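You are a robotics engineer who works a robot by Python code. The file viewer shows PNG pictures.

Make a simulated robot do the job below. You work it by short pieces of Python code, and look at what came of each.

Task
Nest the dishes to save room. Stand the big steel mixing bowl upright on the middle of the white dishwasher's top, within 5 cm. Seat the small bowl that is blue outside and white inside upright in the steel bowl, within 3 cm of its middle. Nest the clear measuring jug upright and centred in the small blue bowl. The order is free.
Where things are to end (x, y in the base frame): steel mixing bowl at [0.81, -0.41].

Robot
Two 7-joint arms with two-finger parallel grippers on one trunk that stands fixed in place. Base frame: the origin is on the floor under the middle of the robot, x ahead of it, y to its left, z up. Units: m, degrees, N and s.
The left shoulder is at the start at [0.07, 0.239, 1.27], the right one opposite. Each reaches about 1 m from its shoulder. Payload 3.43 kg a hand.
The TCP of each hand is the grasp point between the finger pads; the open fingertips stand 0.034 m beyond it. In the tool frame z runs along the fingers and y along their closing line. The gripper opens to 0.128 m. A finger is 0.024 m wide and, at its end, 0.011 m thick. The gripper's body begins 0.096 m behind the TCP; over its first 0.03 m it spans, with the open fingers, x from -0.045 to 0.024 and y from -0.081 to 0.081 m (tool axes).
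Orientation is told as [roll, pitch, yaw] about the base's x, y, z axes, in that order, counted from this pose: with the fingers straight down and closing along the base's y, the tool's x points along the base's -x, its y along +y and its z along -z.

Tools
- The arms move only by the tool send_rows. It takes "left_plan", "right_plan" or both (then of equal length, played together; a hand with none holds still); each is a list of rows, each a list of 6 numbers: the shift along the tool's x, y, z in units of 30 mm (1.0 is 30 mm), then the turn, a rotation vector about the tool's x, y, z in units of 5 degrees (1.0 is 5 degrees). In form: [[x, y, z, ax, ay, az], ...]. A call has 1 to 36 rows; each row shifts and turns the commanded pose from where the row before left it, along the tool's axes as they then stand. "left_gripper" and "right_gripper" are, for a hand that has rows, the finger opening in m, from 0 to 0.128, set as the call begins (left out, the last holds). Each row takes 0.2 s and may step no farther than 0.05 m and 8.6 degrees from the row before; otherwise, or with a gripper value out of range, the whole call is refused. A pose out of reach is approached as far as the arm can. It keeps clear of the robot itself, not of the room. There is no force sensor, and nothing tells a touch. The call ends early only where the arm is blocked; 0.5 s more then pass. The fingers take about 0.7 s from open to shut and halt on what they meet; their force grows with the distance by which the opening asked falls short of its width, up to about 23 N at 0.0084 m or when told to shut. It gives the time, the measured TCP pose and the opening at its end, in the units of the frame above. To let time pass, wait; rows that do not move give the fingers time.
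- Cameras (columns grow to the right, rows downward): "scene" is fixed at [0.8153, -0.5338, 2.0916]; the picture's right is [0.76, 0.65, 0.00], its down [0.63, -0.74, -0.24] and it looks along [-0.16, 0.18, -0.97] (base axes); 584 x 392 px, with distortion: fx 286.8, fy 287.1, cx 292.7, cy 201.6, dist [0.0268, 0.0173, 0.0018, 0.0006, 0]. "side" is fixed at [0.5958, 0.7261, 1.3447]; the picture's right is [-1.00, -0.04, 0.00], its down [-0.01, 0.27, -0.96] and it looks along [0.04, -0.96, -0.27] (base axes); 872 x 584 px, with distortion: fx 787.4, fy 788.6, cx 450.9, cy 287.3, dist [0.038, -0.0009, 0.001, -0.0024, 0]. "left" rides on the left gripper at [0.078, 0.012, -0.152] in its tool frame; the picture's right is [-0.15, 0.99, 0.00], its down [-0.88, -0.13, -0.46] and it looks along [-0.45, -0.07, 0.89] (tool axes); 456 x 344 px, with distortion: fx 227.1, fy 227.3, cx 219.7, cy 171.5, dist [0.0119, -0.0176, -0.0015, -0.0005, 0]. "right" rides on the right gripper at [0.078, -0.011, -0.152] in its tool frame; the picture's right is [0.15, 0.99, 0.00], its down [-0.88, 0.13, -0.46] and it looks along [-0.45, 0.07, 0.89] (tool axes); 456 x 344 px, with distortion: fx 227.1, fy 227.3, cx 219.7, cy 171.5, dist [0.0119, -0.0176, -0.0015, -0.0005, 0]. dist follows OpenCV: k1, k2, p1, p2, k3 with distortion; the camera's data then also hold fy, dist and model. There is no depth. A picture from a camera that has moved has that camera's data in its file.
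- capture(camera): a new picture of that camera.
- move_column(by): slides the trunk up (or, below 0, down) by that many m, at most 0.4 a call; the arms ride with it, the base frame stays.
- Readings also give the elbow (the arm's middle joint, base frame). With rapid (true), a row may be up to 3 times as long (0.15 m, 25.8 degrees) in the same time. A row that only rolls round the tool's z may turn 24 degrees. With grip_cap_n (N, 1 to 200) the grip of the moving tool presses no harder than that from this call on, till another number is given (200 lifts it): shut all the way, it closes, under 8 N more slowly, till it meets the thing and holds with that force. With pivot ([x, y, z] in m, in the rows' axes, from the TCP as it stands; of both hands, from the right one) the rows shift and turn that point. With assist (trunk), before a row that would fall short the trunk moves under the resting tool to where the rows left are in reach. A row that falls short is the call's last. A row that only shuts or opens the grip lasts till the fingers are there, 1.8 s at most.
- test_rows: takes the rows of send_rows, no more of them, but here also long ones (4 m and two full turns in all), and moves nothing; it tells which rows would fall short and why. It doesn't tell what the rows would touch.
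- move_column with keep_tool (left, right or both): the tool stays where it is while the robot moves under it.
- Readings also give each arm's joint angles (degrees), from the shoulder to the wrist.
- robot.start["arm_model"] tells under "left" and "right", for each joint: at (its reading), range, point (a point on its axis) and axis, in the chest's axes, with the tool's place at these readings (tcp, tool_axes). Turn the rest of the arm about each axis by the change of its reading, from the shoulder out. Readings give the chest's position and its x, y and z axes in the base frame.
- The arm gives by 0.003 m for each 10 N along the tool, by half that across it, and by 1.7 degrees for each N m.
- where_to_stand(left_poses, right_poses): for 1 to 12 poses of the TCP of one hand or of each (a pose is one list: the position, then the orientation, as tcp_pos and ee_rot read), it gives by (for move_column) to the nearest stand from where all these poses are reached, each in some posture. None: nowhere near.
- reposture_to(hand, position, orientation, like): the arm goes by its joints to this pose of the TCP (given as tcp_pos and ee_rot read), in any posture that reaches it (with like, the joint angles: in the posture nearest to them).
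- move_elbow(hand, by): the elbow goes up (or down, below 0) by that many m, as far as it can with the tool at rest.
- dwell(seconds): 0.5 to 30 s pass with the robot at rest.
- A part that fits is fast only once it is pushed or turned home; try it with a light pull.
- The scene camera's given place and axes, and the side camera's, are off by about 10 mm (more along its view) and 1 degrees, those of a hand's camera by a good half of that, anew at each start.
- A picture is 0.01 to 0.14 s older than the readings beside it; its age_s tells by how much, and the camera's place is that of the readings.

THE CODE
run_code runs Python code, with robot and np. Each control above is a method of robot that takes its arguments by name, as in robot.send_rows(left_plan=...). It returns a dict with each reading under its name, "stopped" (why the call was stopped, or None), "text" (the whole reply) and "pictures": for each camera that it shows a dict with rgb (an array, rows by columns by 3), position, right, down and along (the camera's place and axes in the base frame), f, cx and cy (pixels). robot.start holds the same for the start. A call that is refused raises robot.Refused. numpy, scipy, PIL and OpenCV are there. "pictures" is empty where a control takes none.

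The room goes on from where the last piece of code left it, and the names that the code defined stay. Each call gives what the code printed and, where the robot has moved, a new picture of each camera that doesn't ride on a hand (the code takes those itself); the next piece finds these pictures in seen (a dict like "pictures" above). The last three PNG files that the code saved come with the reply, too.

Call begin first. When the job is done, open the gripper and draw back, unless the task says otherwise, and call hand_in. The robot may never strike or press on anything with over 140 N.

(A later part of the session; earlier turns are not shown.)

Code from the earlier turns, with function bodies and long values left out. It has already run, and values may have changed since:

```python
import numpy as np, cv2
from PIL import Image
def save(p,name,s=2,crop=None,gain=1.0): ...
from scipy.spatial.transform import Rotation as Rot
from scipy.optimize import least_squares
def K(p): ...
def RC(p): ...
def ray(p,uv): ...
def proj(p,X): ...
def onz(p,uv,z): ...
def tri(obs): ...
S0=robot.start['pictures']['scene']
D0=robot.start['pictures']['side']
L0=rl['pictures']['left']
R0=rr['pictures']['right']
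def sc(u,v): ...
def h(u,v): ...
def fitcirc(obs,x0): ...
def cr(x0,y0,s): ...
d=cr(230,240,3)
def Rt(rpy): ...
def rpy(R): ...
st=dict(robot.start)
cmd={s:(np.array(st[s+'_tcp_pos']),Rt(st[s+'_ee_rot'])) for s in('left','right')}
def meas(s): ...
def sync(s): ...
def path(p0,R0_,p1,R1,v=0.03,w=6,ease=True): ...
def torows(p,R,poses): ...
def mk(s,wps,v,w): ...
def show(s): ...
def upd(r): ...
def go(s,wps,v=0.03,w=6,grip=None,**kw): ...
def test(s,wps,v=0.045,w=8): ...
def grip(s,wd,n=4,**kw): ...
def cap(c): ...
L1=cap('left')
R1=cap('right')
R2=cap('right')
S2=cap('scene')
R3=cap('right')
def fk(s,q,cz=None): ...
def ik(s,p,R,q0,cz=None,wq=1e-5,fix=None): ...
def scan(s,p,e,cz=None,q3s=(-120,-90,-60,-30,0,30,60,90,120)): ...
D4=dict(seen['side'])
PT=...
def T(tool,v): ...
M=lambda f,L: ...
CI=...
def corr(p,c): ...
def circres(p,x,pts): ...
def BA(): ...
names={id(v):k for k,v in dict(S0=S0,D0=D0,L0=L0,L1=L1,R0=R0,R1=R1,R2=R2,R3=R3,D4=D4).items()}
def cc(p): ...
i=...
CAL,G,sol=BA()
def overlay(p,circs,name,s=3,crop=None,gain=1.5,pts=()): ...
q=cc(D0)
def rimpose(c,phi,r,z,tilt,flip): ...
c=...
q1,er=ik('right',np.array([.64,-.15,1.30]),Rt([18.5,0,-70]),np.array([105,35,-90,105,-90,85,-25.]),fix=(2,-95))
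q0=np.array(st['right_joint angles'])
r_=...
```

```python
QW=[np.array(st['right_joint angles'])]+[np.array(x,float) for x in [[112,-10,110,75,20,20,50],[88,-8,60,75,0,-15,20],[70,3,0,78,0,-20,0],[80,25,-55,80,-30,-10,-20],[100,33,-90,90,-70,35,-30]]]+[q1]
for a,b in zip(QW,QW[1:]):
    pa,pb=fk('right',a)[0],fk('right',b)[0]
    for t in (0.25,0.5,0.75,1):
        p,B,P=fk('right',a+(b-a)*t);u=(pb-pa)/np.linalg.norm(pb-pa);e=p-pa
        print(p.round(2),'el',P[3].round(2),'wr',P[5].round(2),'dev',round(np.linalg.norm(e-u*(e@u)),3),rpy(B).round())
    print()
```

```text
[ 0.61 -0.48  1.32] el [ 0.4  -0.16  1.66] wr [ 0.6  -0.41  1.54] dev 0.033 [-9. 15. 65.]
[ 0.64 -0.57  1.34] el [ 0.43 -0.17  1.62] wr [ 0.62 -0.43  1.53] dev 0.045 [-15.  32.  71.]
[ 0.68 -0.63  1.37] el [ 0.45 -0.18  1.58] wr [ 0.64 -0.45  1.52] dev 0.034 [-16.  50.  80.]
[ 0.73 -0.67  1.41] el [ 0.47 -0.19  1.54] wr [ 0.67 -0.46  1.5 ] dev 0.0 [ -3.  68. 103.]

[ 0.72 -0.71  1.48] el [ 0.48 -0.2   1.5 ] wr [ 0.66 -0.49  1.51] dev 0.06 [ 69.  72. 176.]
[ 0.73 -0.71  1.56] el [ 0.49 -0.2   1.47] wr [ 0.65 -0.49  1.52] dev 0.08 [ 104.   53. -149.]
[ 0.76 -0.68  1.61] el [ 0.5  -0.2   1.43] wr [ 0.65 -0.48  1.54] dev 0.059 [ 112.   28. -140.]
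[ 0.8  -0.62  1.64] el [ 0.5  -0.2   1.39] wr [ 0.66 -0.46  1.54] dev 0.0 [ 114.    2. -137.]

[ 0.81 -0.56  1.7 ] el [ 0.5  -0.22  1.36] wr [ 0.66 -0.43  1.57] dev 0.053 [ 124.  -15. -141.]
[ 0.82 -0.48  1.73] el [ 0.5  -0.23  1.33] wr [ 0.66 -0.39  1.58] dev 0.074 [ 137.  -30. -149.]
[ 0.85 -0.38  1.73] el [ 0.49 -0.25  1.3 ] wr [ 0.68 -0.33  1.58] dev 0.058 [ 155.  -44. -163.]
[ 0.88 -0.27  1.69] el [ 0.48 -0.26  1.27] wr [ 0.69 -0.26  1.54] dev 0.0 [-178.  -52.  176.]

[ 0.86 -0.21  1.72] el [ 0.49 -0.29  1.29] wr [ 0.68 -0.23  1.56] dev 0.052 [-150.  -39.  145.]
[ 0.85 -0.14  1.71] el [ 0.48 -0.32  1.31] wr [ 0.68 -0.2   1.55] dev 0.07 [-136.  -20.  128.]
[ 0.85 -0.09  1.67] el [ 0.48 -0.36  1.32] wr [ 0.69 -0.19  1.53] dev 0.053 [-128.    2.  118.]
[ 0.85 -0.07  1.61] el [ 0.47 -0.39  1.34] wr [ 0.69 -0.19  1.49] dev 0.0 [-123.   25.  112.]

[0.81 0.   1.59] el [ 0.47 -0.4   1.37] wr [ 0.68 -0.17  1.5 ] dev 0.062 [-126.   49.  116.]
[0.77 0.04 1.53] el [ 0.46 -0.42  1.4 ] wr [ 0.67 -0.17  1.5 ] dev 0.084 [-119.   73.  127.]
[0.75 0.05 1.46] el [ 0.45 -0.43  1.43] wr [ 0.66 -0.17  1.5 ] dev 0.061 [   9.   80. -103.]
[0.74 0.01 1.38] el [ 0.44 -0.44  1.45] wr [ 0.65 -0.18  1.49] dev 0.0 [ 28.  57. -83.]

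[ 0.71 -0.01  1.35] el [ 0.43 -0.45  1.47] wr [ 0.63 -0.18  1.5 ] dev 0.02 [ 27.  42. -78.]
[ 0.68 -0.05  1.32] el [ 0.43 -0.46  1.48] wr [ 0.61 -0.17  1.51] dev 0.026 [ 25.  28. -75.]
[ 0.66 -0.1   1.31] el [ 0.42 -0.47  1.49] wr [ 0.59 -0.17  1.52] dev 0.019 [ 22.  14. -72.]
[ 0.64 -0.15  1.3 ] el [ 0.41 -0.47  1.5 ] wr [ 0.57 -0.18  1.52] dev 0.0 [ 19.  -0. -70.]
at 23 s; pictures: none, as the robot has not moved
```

```python
QW=[np.array(st['right_joint angles'])]+[np.array(x,float) for x in [[110,-12,110,72,95,70,40],[85,-10,60,70,140,70,0],[70,0,10,70,160,45,-40],[70,10,-15,70,150,8,-60],[70,12,-20,70,20,4,20],[72,15,-30,72,-110,10,60],[85,28,-65,85,-115,55,20]]]+[q1]
for a,b in zip(QW,QW[1:]):
    pa,pb=fk('right',a)[0],fk('right',b)[0]
    for t in (0.25,0.5,0.75,1):
        p,B,P=fk('right',a+(b-a)*t);u=(pb-pa)/np.linalg.norm(pb-pa);e=p-pa
        print(p.round(2),'el',P[3].round(2),'wr',P[5].round(2),'dev',round(np.linalg.norm(e-u*(e@u)),3),rpy(B).round())
    print()
```

```text
[ 0.64 -0.4   1.31] el [ 0.4  -0.16  1.65] wr [ 0.6  -0.4   1.54] dev 0.008 [-6. -5. 61.]
[ 0.7  -0.41  1.3 ] el [ 0.43 -0.16  1.61] wr [ 0.63 -0.42  1.53] dev 0.014 [-13.  -9.  65.]
[ 0.75 -0.42  1.3 ] el [ 0.45 -0.17  1.57] wr [ 0.66 -0.43  1.51] dev 0.013 [-21. -10.  72.]
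[ 0.81 -0.42  1.29] el [ 0.47 -0.18  1.52] wr [ 0.69 -0.43  1.49] dev 0.0 [-29. -10.  81.]

[ 0.82 -0.47  1.3 ] el [ 0.49 -0.18  1.49] wr [ 0.69 -0.45  1.49] dev 0.034 [-36.   0.  85.]
[ 0.84 -0.5   1.33] el [ 0.49 -0.19  1.45] wr [ 0.68 -0.46  1.5 ] dev 0.047 [-41.  13.  91.]
[ 0.86 -0.5   1.35] el [ 0.5  -0.19  1.41] wr [ 0.69 -0.45  1.5 ] dev 0.036 [-44.  27.  99.]
[ 0.89 -0.48  1.37] el [ 0.5  -0.19  1.37] wr [ 0.7  -0.42  1.5 ] dev 0.0 [-42.  41. 110.]

[ 0.9  -0.49  1.43] el [ 0.5  -0.2   1.35] wr [ 0.7  -0.41  1.52] dev 0.045 [-32.  62. 122.]
[ 0.91 -0.48  1.48] el [ 0.49 -0.22  1.32] wr [ 0.71 -0.38  1.53] dev 0.062 [ 18.  76. 174.]
[ 0.93 -0.43  1.51] el [ 0.49 -0.23  1.3 ] wr [ 0.71 -0.34  1.53] dev 0.047 [  81.   66. -122.]
[ 0.95 -0.37  1.52] el [ 0.48 -0.24  1.27] wr [ 0.72 -0.29  1.51] dev 0.0 [  96.   46. -104.]

[ 0.94 -0.35  1.57] el [ 0.48 -0.26  1.27] wr [ 0.72 -0.28  1.51] dev 0.026 [108.  31. -98.]
[ 0.93 -0.32  1.61] el [ 0.48 -0.27  1.27] wr [ 0.72 -0.27  1.51] dev 0.035 [117.  16. -96.]
[ 0.92 -0.28  1.64] el [ 0.48 -0.29  1.27] wr [ 0.73 -0.26  1.51] dev 0.027 [125.   1. -96.]
[ 0.9  -0.23  1.65] el [ 0.48 -0.3   1.27] wr [ 0.73 -0.25  1.5 ] dev 0.0 [133. -15. -97.]

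[ 0.89 -0.23  1.66] el [ 0.48 -0.3   1.27] wr [ 0.73 -0.25  1.49] dev 0.012 [ 140.  -23. -108.]
[ 0.88 -0.22  1.67] el [ 0.48 -0.31  1.27] wr [ 0.73 -0.24  1.49] dev 0.017 [ 150.  -30. -120.]
[ 0.88 -0.2   1.67] el [ 0.48 -0.31  1.27] wr [ 0.73 -0.24  1.49] dev 0.012 [ 161.  -37. -134.]
[ 0.88 -0.18  1.66] el [ 0.48 -0.31  1.27] wr [ 0.73 -0.24  1.49] dev 0.0 [ 174.  -42. -150.]

[ 0.87 -0.16  1.66] el [ 0.48 -0.32  1.28] wr [ 0.73 -0.23  1.49] dev 0.016 [-160.  -39.  178.]
[ 0.87 -0.13  1.65] el [ 0.48 -0.32  1.28] wr [ 0.73 -0.23  1.49] dev 0.023 [-140.  -27.  153.]
[ 0.87 -0.11  1.63] el [ 0.48 -0.33  1.28] wr [ 0.72 -0.22  1.49] dev 0.017 [-128.  -11.  135.]
[ 0.89 -0.1   1.61] el [ 0.48 -0.33  1.29] wr [ 0.72 -0.22  1.49] dev 0.0 [-122.    8.  120.]

[ 0.87 -0.04  1.57] el [ 0.48 -0.35  1.31] wr [ 0.71 -0.2   1.5 ] dev 0.047 [-110.   30.  123.]
[ 0.86 -0.02  1.51] el [ 0.47 -0.37  1.33] wr [ 0.69 -0.18  1.51] dev 0.063 [-92.  51. 134.]
[ 0.85 -0.02  1.44] el [ 0.47 -0.39  1.35] wr [ 0.68 -0.18  1.5 ] dev 0.046 [-53.  65. 168.]
[ 0.83 -0.05  1.37] el [ 0.46 -0.41  1.37] wr [ 0.67 -0.17  1.49] dev 0.0 [  -1.   60. -143.]

[ 0.79 -0.05  1.36] el [ 0.46 -0.43  1.41] wr [ 0.64 -0.17  1.51] dev 0.017 [  22.   46. -113.]
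[ 0.74 -0.07  1.34] el [ 0.44 -0.44  1.44] wr [ 0.62 -0.16  1.52] dev 0.021 [ 28.  30. -96.]
[ 0.69 -0.11  1.32] el [ 0.43 -0.46  1.47] wr [ 0.59 -0.17  1.52] dev 0.015 [ 26.  13. -83.]
[ 0.64 -0.15  1.3 ] el [ 0.41 -0.47  1.5 ] wr [ 0.57 -0.18  1.52] dev 0.0 [ 19.  -0. -70.]
at 23 s; pictures: none, as the robot has not moved
```

```python
def qgo(s,q):
    p,B,_=fk(s,q);u,_,vt=np.linalg.svd(B);B=u@vt
    p=p+(meas(s)[0]-fk(s,st[s+'_joint angles'])[0])
    try:
        r_=robot.reposture_to(hand=s,position=[float(x) for x in p],orientation=[float(x) for x in rpy(B)],like=[float(x) for x in q])
    except robot.Refused as e:
        print('refused',e);return False
    upd(r_);sync(s);show(s)
    dq=np.abs(np.array(st[s+'_joint angles'])-q).max()
    if r_['stopped'] or dq>25: print('off',r_['stopped'],dq);return False
    return True
for k,q in enumerate(QW[1:],1):
    if not qgo('right',q):break
print(k)
```

```text
right t 25.1 [0.8134, -0.4178, 1.2835] [-28.6, -10.0, 80.6] open 0.1278 q [109.5, -12.3, 109.2, 72.3, 95.9, 70.4, 39.9] elbow [0.4738, -0.1801, 1.5237] chest z 1.3899
right t 27.3 [0.8919, -0.4779, 1.3703] [-42.0, 41.0, 110.3] open 0.1278 q [88.5, -11.6, 66.7, 70.0, 135.7, 67.1, -3.6] elbow [0.4951, -0.1805, 1.3906] chest z 1.388
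right t 35.6 [0.953, -0.3693, 1.5156] [95.7, 46.0, -104.2] open 0.1278 q [122.4, 26.7, -138.7, 70.5, 17.6, -47.7, -106.6] elbow [0.4125, -0.4135, 1.5793] chest z 1.39
off None 148.7
3
at 36 s; pictures: scene, side
```

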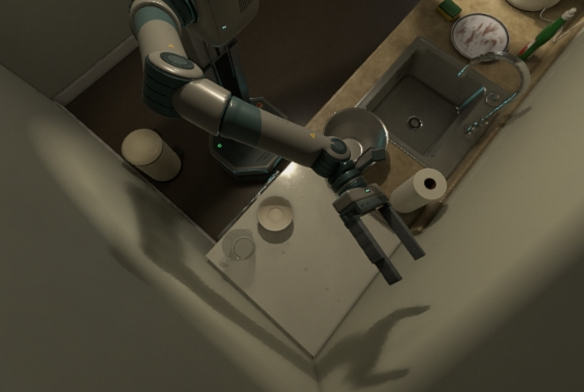

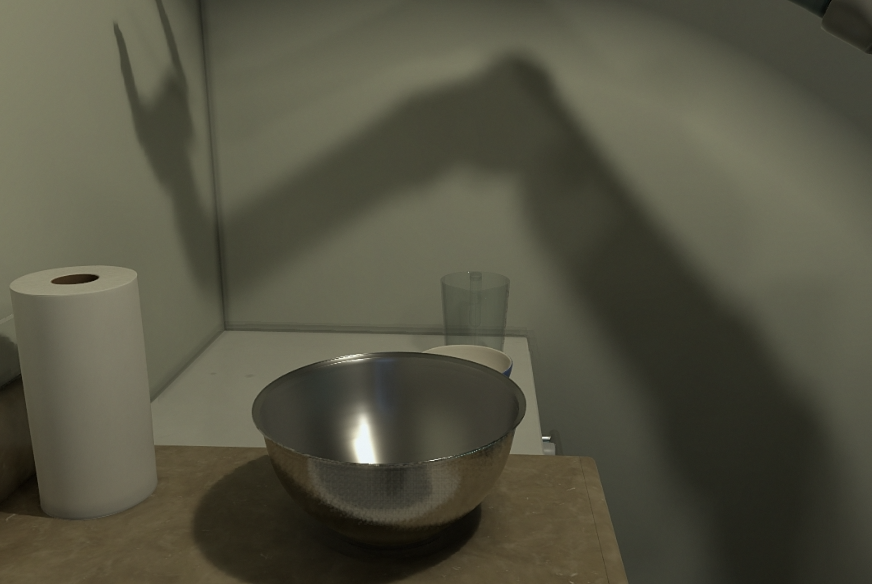

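```python
def sim(s,wps):
    q=np.array(st[s+'_joint angles'],float)
    poses=mk(s,wps,0.06,15)
    for i,(p,R) in enumerate(poses):
        q,er=ik(s,p,R,q,wq=2e-5)
        if i%2==1 or i==len(poses)-1:
            P=fk(s,q)[2];print(p.round(2),q.round(),'el',P[3].round(2),'wr',P[5].round(2),round(er,4))
wp=[([.66,-.20,1.28],[-18.5,0,110])]
sim('right',wp);test('right',wp)
```

```text
[ 0.92 -0.35  1.49] [ 123.   26. -136.   76.   31.  -57. -106.] el [ 0.41 -0.4   1.59] wr [ 0.71 -0.25  1.51] 0.0
[ 0.85 -0.31  1.44] [ 124.   26. -128.   83.   53.  -71.  -97.] el [ 0.41 -0.4   1.6 ] wr [ 0.67 -0.2   1.53] 0.0
[ 0.79 -0.28  1.38] [ 123.   28. -121.   88.   71.  -78.  -84.] el [ 0.41 -0.41  1.59] wr [ 0.65 -0.18  1.54] 0.0
[ 0.73 -0.24  1.33] [ 121.   33. -114.   94.   86.  -78.  -68.] el [ 0.4  -0.44  1.57] wr [ 0.62 -0.19  1.54] 0.0
[ 0.67 -0.21  1.29] [ 117.   39. -110.  101.   95.  -71.  -52.] el [ 0.39 -0.48  1.54] wr [ 0.6  -0.22  1.51] 0.0
[ 0.66 -0.2   1.28] [ 116.   41. -109.  103.   96.  -69.  -49.] el [ 0.39 -0.49  1.53] wr [ 0.59 -0.23  1.5 ] 0.0
every row is in reach
at 36 s; pictures: scene, side
```

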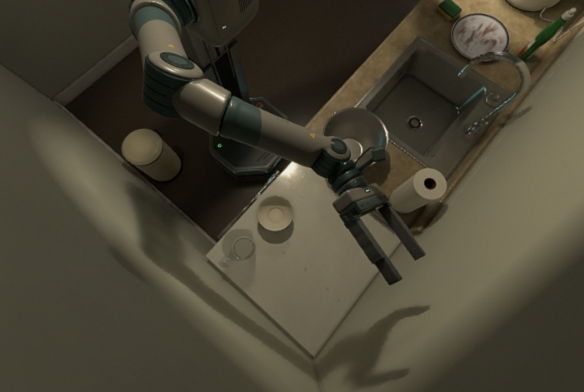

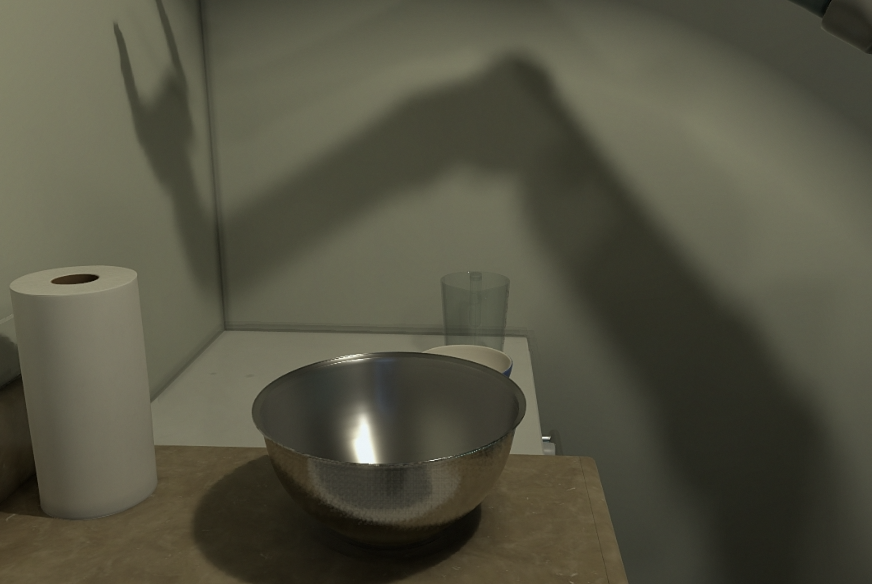

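```python
ok=go('right',wp,v=.035,w=7)
cs=G['st'][:2].copy()
pg,eg=rimpose(cs,195,.119,1.016,18.5,False);zg=Rt(eg)[:,2]
if ok: ok=go('right',[(pg-0.11*zg,eg)],grip=0.06)
R5=cap('right');overlay(R5,[G['st'],G['stb']],'a.png',2,None,1.8,[pg])
ct=np.array([.822,-.412])
def carry(c,phi,z): return rimpose(c,phi,.119,z,18.5,False)
test('right',[(pg,eg),carry(cs,195,1.08),carry((.72,-.17),170,1.08),carry(ct,140,1.07),carry(ct,140,.954)])
```

```text
right t 40.1 [0.6585, -0.1997, 1.2821] [-18.4, 0.0, 109.9] open 0.1278 q [104.8, 42.6, -92.6, 104.2, 89.8, -80.7, -47.8] elbow [0.3963, -0.506, 1.4732] chest z 1.3892
right t 43.0 [0.5304, -0.0099, 1.1221] [-18.4, 0.2, 105.1] open 0.0597 q [92.8, 20.9, -100.5, 121.4, 68.2, -79.8, -1.4] elbow [0.4798, -0.3595, 1.4006] chest z 1.3892
every row is in reach
at 43 s; pictures: scene, side, a.png
```

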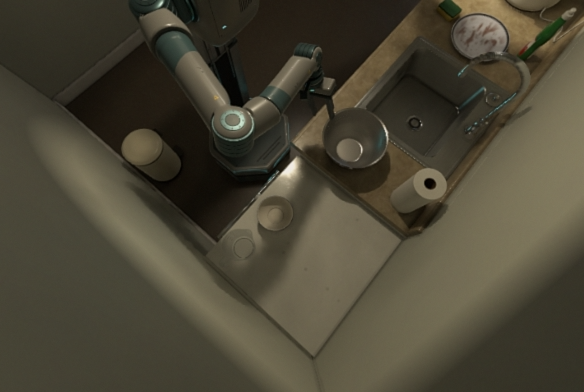

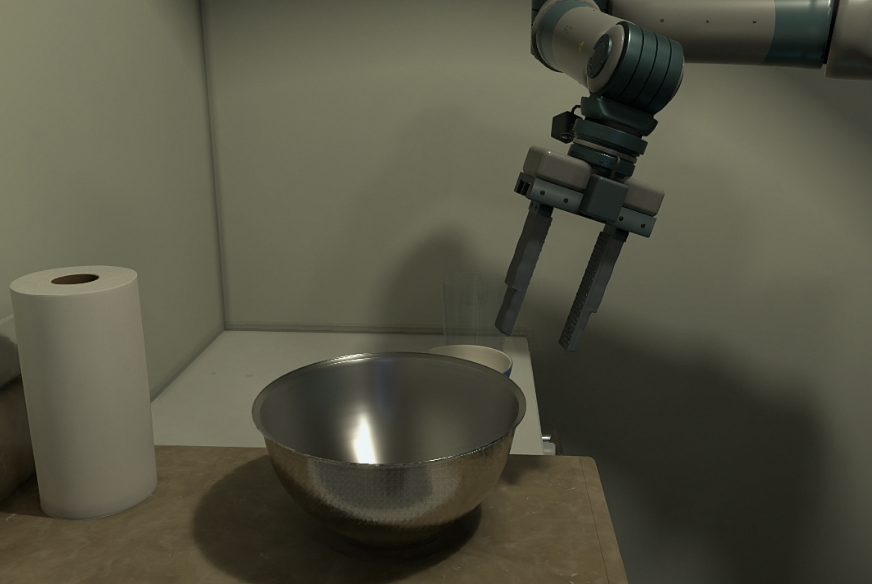

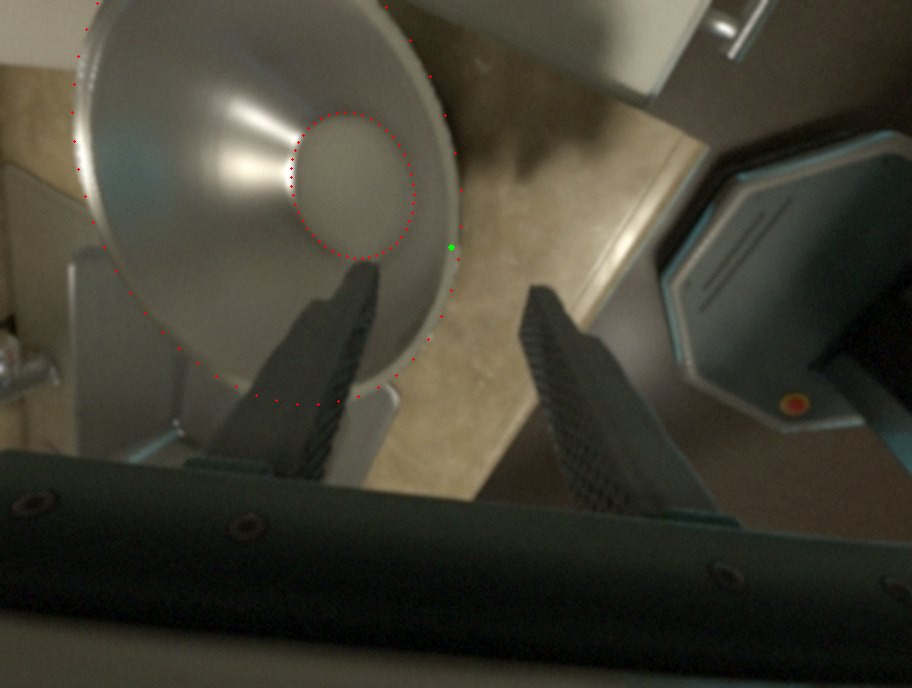

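```python
go('right',[(pg,eg)],v=.015)
R6=cap('right');overlay(R6,[G['st'],G['stb']],'a.png',2,None,1.8,[pg])
```

```text
right t 45.3 [0.5642, -0.0006, 1.0184] [-18.5, 0.2, 105.3] open 0.0597 q [83.2, 18.8, -105.5, 111.1, 58.0, -73.6, -5.3] elbow [0.4853, -0.349, 1.3339] chest z 1.3892
at 45 s; pictures: scene, side, a.png
```

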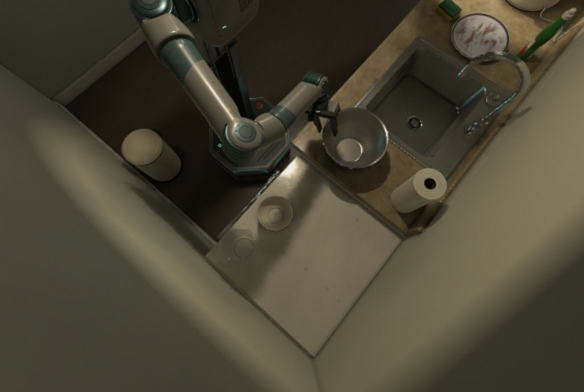

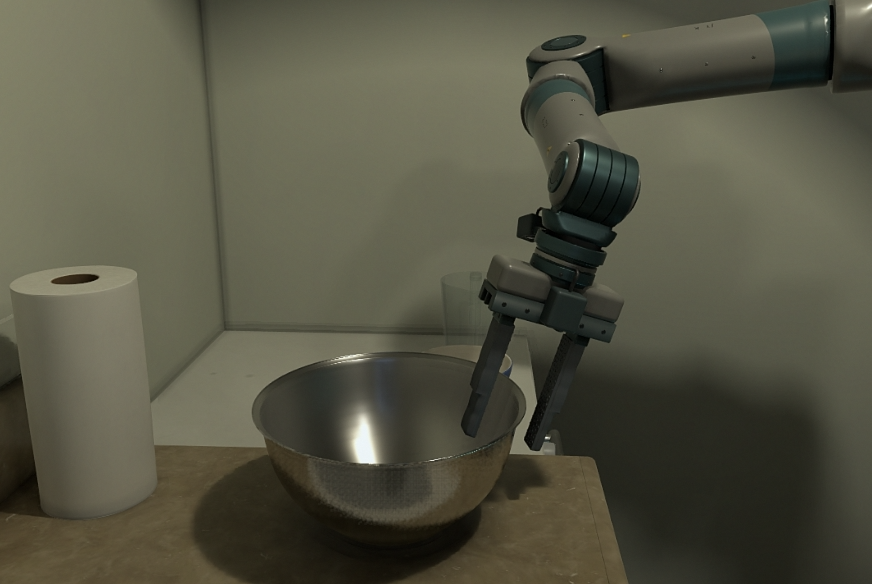

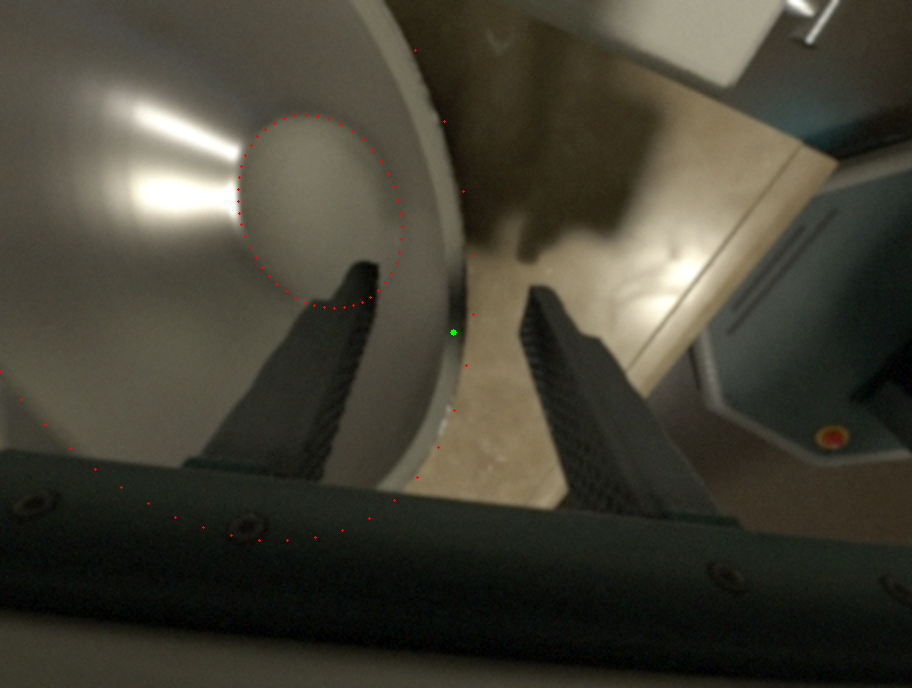

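```python
grip('right',0.02,3);grip('right',0.0,5)
R7=cap('right');D7=cap('side');g0=meas('right')
go('right',[(pg+[0,0,.025],eg)],v=.008)
R8=cap('right');D8=cap('side')
dz=meas('right')[0]-g0[0];print(dz)
overlay(D7,[G['st']],'a.png',2,(200,230,680,584),1.4)
overlay(D8,[G['st']+np.r_[dz,0]],'b.png',2,(200,230,680,584),1.4)
overlay(R8,[G['st']+np.r_[dz,0],G['stb']+np.r_[dz,0]],'c.png',2,None,1.8)
```

```text
right t 46.5 [0.5645, -0.0001, 1.0185] [-18.4, 0.2, 105.2] open 0.0196 q [83.2, 18.7, -105.5, 111.0, 58.1, -73.6, -5.4] elbow [0.4797, -0.3459, 1.3316] chest z 1.3892
right t 48.4 [0.5633, 0.001, 1.0166] [-17.6, 0.2, 105.2] open 0.0147 q [83.2, 18.6, -105.4, 110.5, 59.1, -73.5, -6.0] elbow [0.4842, -0.3463, 1.3307] chest z 1.3892
right t 50.0 [0.565, -0.0008, 1.0429] [-18.4, 0.0, 105.2] open 0.0147 q [85.7, 19.1, -104.4, 112.3, 61.0, -74.4, -5.5] elbow [0.4831, -0.3512, 1.3513] chest z 1.3891
[ 0.0017 -0.0018  0.0263]
at 50 s; pictures: scene, side, a.png, b.png, c.png
```

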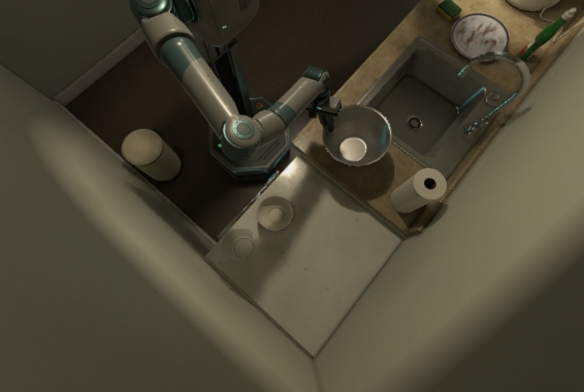

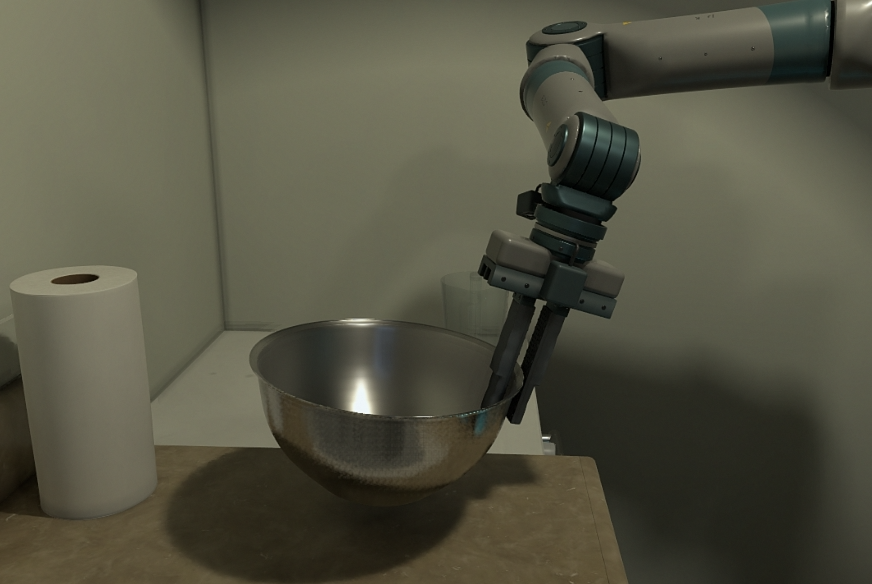

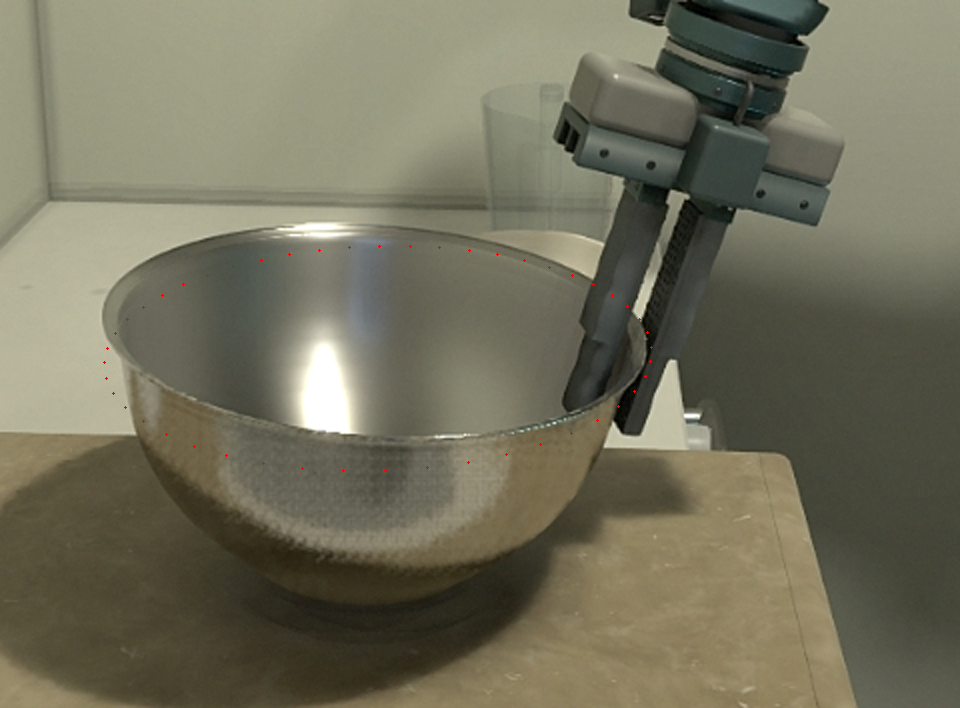

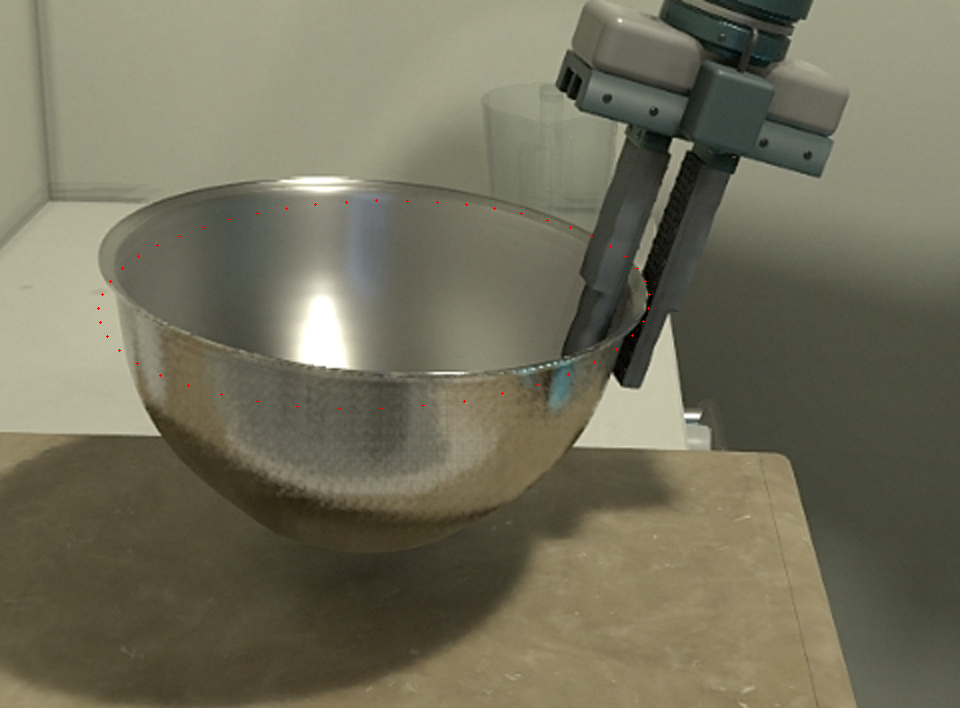

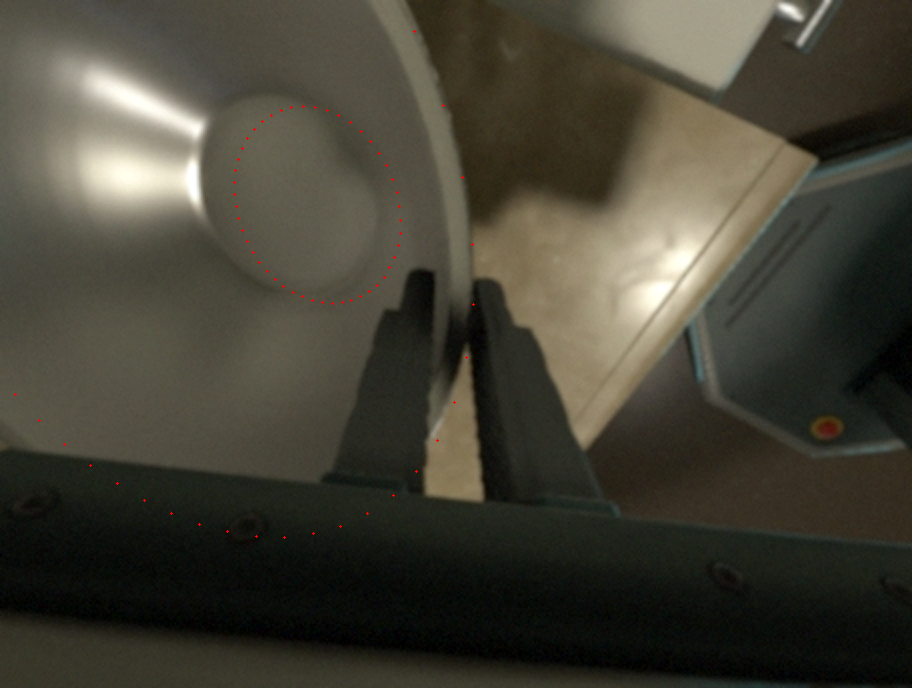

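```python
def ring(c,n,r,N=720):
    n=n/np.linalg.norm(n);u=np.cross(n,[0,1,0]);u/=np.linalg.norm(u);v=np.cross(n,u);th=np.linspace(0,2*np.pi,N,endpoint=False)
    return c+r*(np.outer(np.cos(th),u)+np.outer(np.sin(th),v))
def ringres(p,c,n,r,pts):
    C=proj(cc(p),ring(c,n,r));out=[]
    for q in pts:
        i=np.linalg.norm(C-q,axis=1).argmin();t=C[(i+1)%len(C)]-C[i-1];t/=np.linalg.norm(t);e=q-C[i];out.append(e[0]*t[1]-e[1]*t[0])
    return out
def fitpose(obs,c0,verbose=True):
    # obs: (picture, offset along axis from the rim, radius, points)
    def f(x):
        n=np.array([x[3],x[4],1.]);n/=np.linalg.norm(n)
        return np.concatenate([ringres(p,x[:3]+n*o,n,r,pts) for p,o,r,pts in obs]+[x[3:]*2])
    s=least_squares(f,np.r_[c0,1e-3,1e-3],x_scale=[.01]*3+[.05]*2,jac='3-point',diff_step=None)
    n=np.array([s.x[3],s.x[4],1.]);n/=np.linalg.norm(n)
    if verbose:print('centre',s.x[:3].round(4),'n',n.round(3),'tilt',np.degrees(np.arccos(n[2])).round(1),'res',s.fun.round(1))
    return s.x[:3],n
b2=cr(200,230,2)
c_,n_=fitpose([(D8,0,.1296,M(b2,[(98,262),(330,177),(200,193),(480,197),(560,222),(150,323),(250,358),(400,375),(520,368),(600,345),(648,300)])),
 (R8,0,.1296,M(h,[(405,0),(442,90),(465,190),(470,270),(455,385)])),
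 (R8,-.119,.0553,M(h,[(199,175),(270,94),(378,210),(310,291),(230,255)]))],[.68,.03,1.07])
pT,RT=meas('right')
def held(c,n): 
    pT,RT=meas('right');return RT.T@(c-pT),RT.T@n
cH,nH=held(c_,n_);print(cH,nH)
def levelR(R,nH):
    n=R@nH;ax=np.cross(n,[0,0,1]);s=np.linalg.norm(ax)
    return Rot.from_rotvec(ax/s*np.arcsin(s)).as_matrix()@R
Rl=levelR(RT,nH);print(rpy(Rl),Rl@cH)
```

```text
centre [0.6836 0.0237 1.0736] n [-0.079 -0.019  0.997] tilt 4.7 res [ 0.8 -1.7 -0.1  0.8  1.6  0.5  0.5  0.8  0.1 -0.2 -1.7  0.2  0.   0.6
  1.3  0.2  0.9  1.4 -1.1  2.5  1.3 -0.2 -0. ]
[ 0.00743811 -0.12439895  0.00901113] [-0.00216249 -0.23699287 -0.97150898]
[-13.70915774  -0.12390162 105.19492521] [0.12065208 0.02501498 0.02071118]
at 50 s; pictures: none, as the robot has not moved
```

```python
el=rpy(Rl)
def objpose(c,yaw):
    R=Rt([el[0],el[1],yaw]);return np.array(c)-R@cH,R
wps=[objpose([.684,.024,1.095],105),objpose([.745,-.18,1.095],80),objpose([.822,-.412,1.08],50)]
test('right',wps+[objpose([.822,-.412,.974],50)])
ok=go('right',wps[:1],v=.01,w=1.5)
if ok:ok=go('right',wps[1:2],v=.018,w=3)
if ok:ok=go('right',wps[2:],v=.018,w=3)
R9=cap('right');D9=cap('side');S9=cap('scene')
cN=T(meas('right'),cH);print(cN)
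overlay(D9,[np.r_[cN,.1296]],'a.png',3,(200,180,560,460),1.4)
overlay(R9,[np.r_[cN,.1296],np.r_[cN-[0,0,.119],.0553],G['sm']],'b.png',2,None,1.8)
```

```text
every row is in reach
right t 52.2 [0.5626, 0.0006, 1.075] [-13.7, -0.1, 105.3] open 0.0147 q [88.6, 18.8, -101.6, 110.7, 70.4, -76.4, -9.6] elbow [0.485, -0.3479, 1.3707] chest z 1.3891
right t 55.7 [0.6227, -0.149, 1.0741] [-13.6, -0.1, 79.9] open 0.0147 q [88.4, 33.4, -101.8, 107.2, 70.8, -77.1, -2.5] elbow [0.4454, -0.4503, 1.3782] chest z 1.3936
right t 59.0 [0.7309, -0.3276, 1.0605] [-13.8, -0.1, 50.2] open 0.0147 q [86.9, 39.9, -100.7, 82.1, 75.1, -75.4, -4.3] elbow [0.4216, -0.4878, 1.3674] chest z 1.3929
[ 0.82058168 -0.41204894  1.08140928]
at 59 s; pictures: scene, side, a.png, b.png
```

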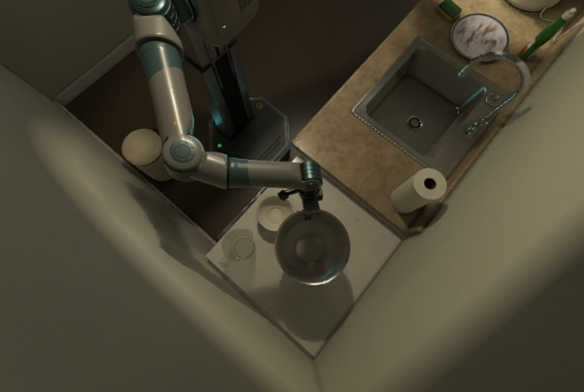

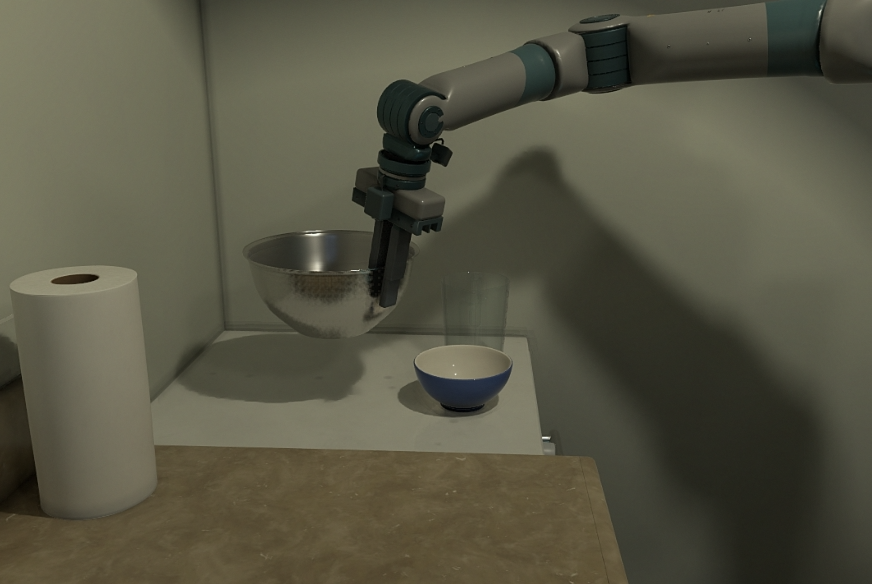

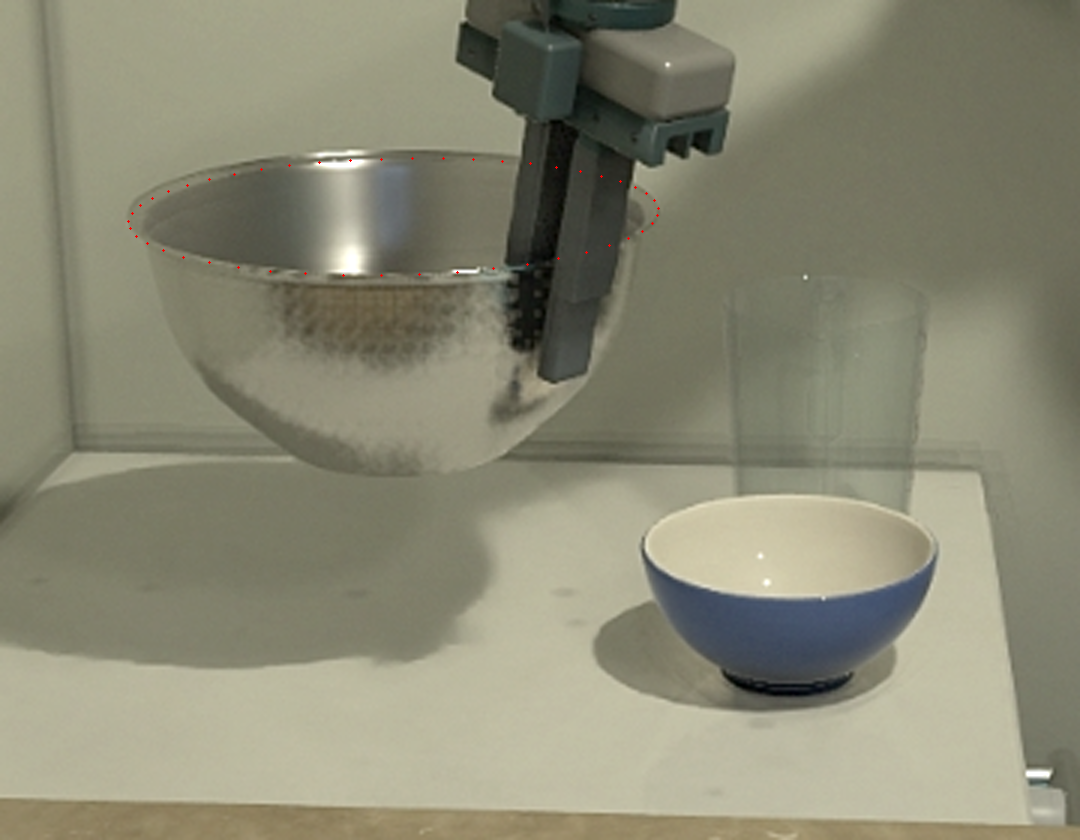

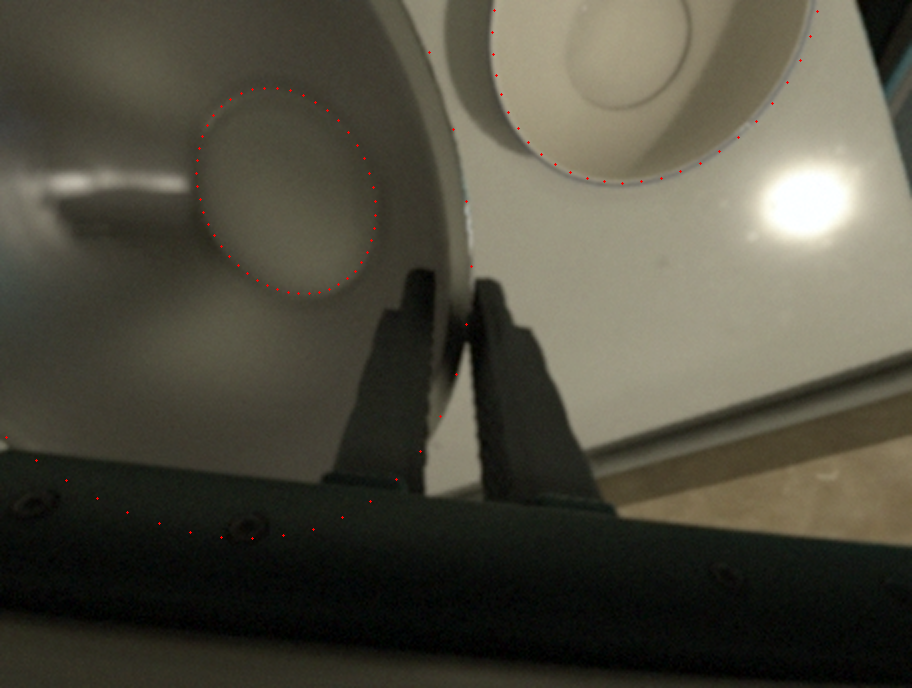

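```python
go('right',[objpose([.822,-.412,.99],50)],v=.012)
for z in(.980,.976,.973):
    go('right',[objpose([.822,-.412,z],50)],v=.004);print(z,T(meas('right'),cH).round(4))
R9=cap('right');D9=cap('side')
cN=T(meas('right'),cH)
overlay(D9,[np.r_[cN,.1296],np.r_[cN[:2],.85,.055]],'a.png',3,(200,200,560,460),1.4)
overlay(R9,[np.r_[cN,.1296],np.r_[cN-[0,0,.119],.0553],G['sm']],'b.png',2,None,1.8)
```

```text
right t 61.4 [0.7327, -0.327, 0.9713] [-13.9, -0.1, 50.2] open 0.0147 q [78.9, 37.1, -101.7, 76.0, 70.7, -68.1, -4.2] elbow [0.4225, -0.4713, 1.321] chest z 1.3956
right t 62.6 [0.7325, -0.3256, 0.9613] [-13.8, -0.1, 50.3] open 0.0147 q [78.0, 36.7, -101.7, 75.2, 70.2, -67.4, -4.3] elbow [0.4237, -0.4687, 1.3162] chest z 1.3956
0.98 [ 0.8223 -0.4099  0.9822]
right t 63.5 [0.7316, -0.3262, 0.9575] [-13.8, -0.1, 50.2] open 0.0147 q [77.7, 36.5, -101.7, 74.9, 70.1, -67.1, -4.3] elbow [0.4246, -0.4672, 1.3117] chest z 1.3956
0.976 [ 0.8213 -0.4106  0.9784]
right t 64.2 [0.7324, -0.3266, 0.9545] [-14.5, 0.0, 50.2] open 0.0135 q [77.5, 36.4, -101.9, 75.0, 69.2, -66.9, -3.6] elbow [0.4251, -0.4675, 1.311] chest z 1.3962
0.973 [ 0.8219 -0.4109  0.9769]
at 64 s; pictures: scene, side, a.png, b.png
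```

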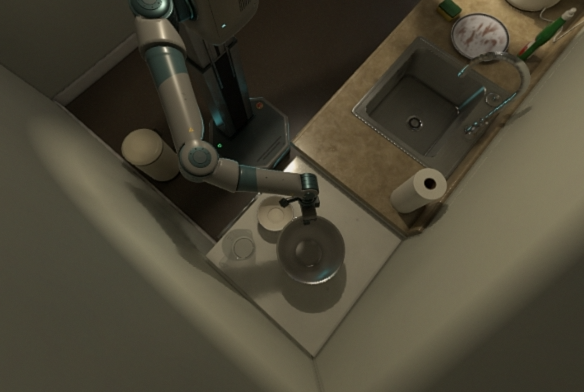

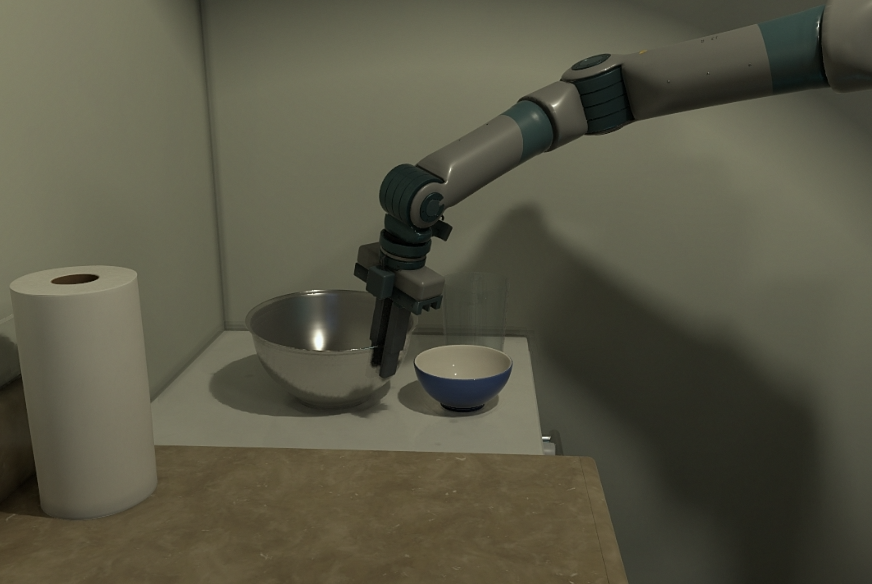

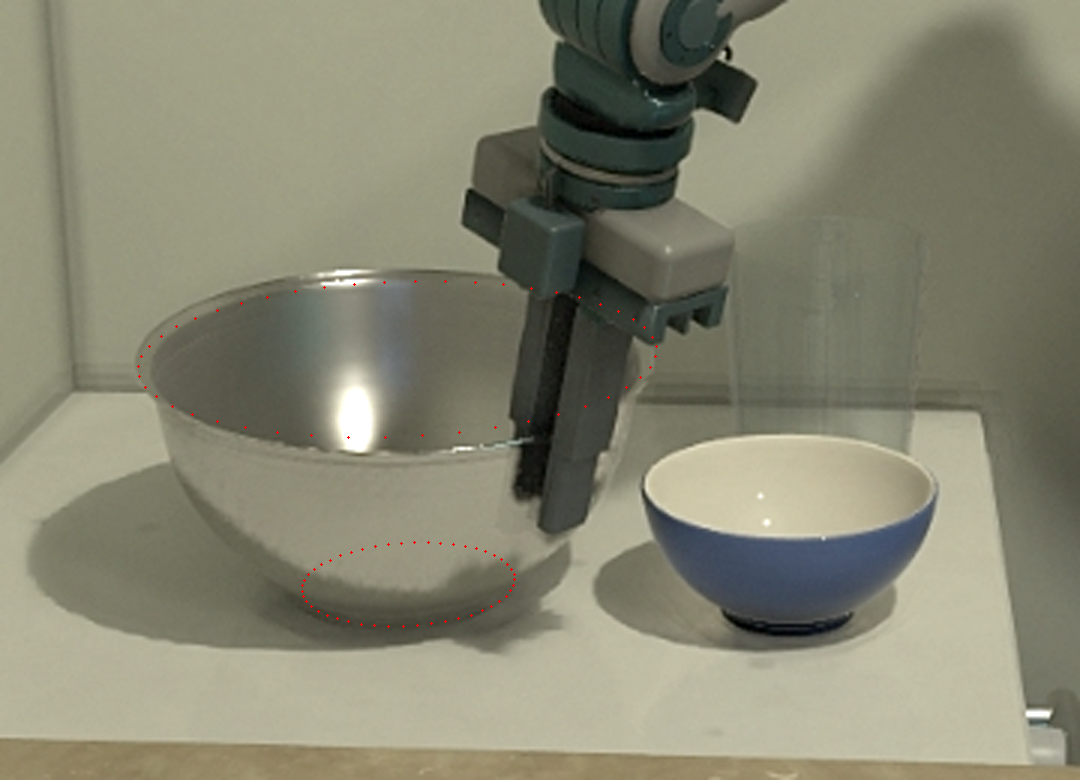

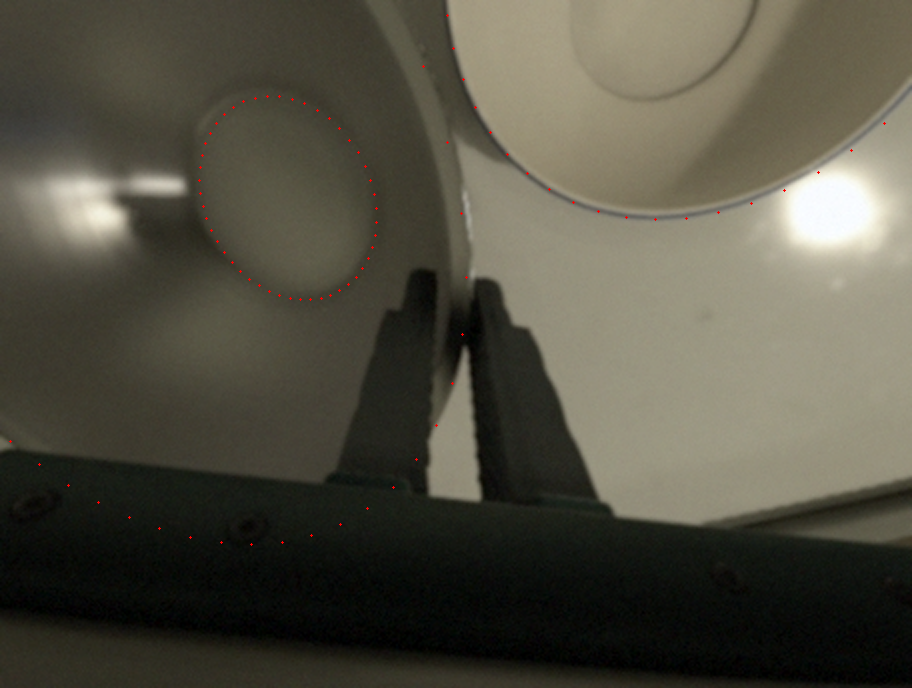

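```python
grip('right',0.02,4);grip('right',0.045,3)
p,R=cmd['right']
go('right',[(p-0.10*R[:,2],None)],v=.012)
go('right',[([.66,-.30,1.16],[-10,0,70])],v=.025)
RA=cap('right');DA=cap('side');SA=cap('scene')
gs=[np.r_[.822,-.411,.974,.1296],np.r_[.822,-.411,.855,.0553],G['sm'],G['jr']]
overlay(DA,gs,'a.png',3,(200,200,560,460),1.4)
overlay(SA,gs,'b.png',6,(200,170,380,310),1.6)
overlay(RA,gs,'c.png',2,None,1.8)
```

```text
right t 65.4 [0.7324, -0.3276, 0.953] [-13.9, -0.1, 50.2] open 0.0199 q [77.3, 36.3, -101.7, 74.3, 69.9, -66.8, -4.4] elbow [0.4246, -0.4667, 1.311] chest z 1.3961
right t 66.4 [0.7326, -0.3259, 0.9526] [-13.9, 0.0, 50.2] open 0.0446 q [77.3, 36.3, -101.7, 74.3, 69.9, -66.9, -4.4] elbow [0.4246, -0.4667, 1.311] chest z 1.3961
right t 69.0 [0.714, -0.3114, 1.0508] [-13.9, 0.0, 50.2] open 0.0446 q [87.0, 40.0, -101.9, 86.1, 74.0, -75.4, 0.1] elbow [0.4194, -0.4892, 1.3646] chest z 1.3902
right t 70.8 [0.6587, -0.3002, 1.1605] [-10.2, -0.1, 69.8] open 0.0446 q [96.9, 47.1, -98.6, 99.9, 84.1, -82.5, -16.5] elbow [0.3811, -0.5327, 1.4191] chest z 1.3854
at 71 s; pictures: scene, side, a.png, b.png, c.png
```

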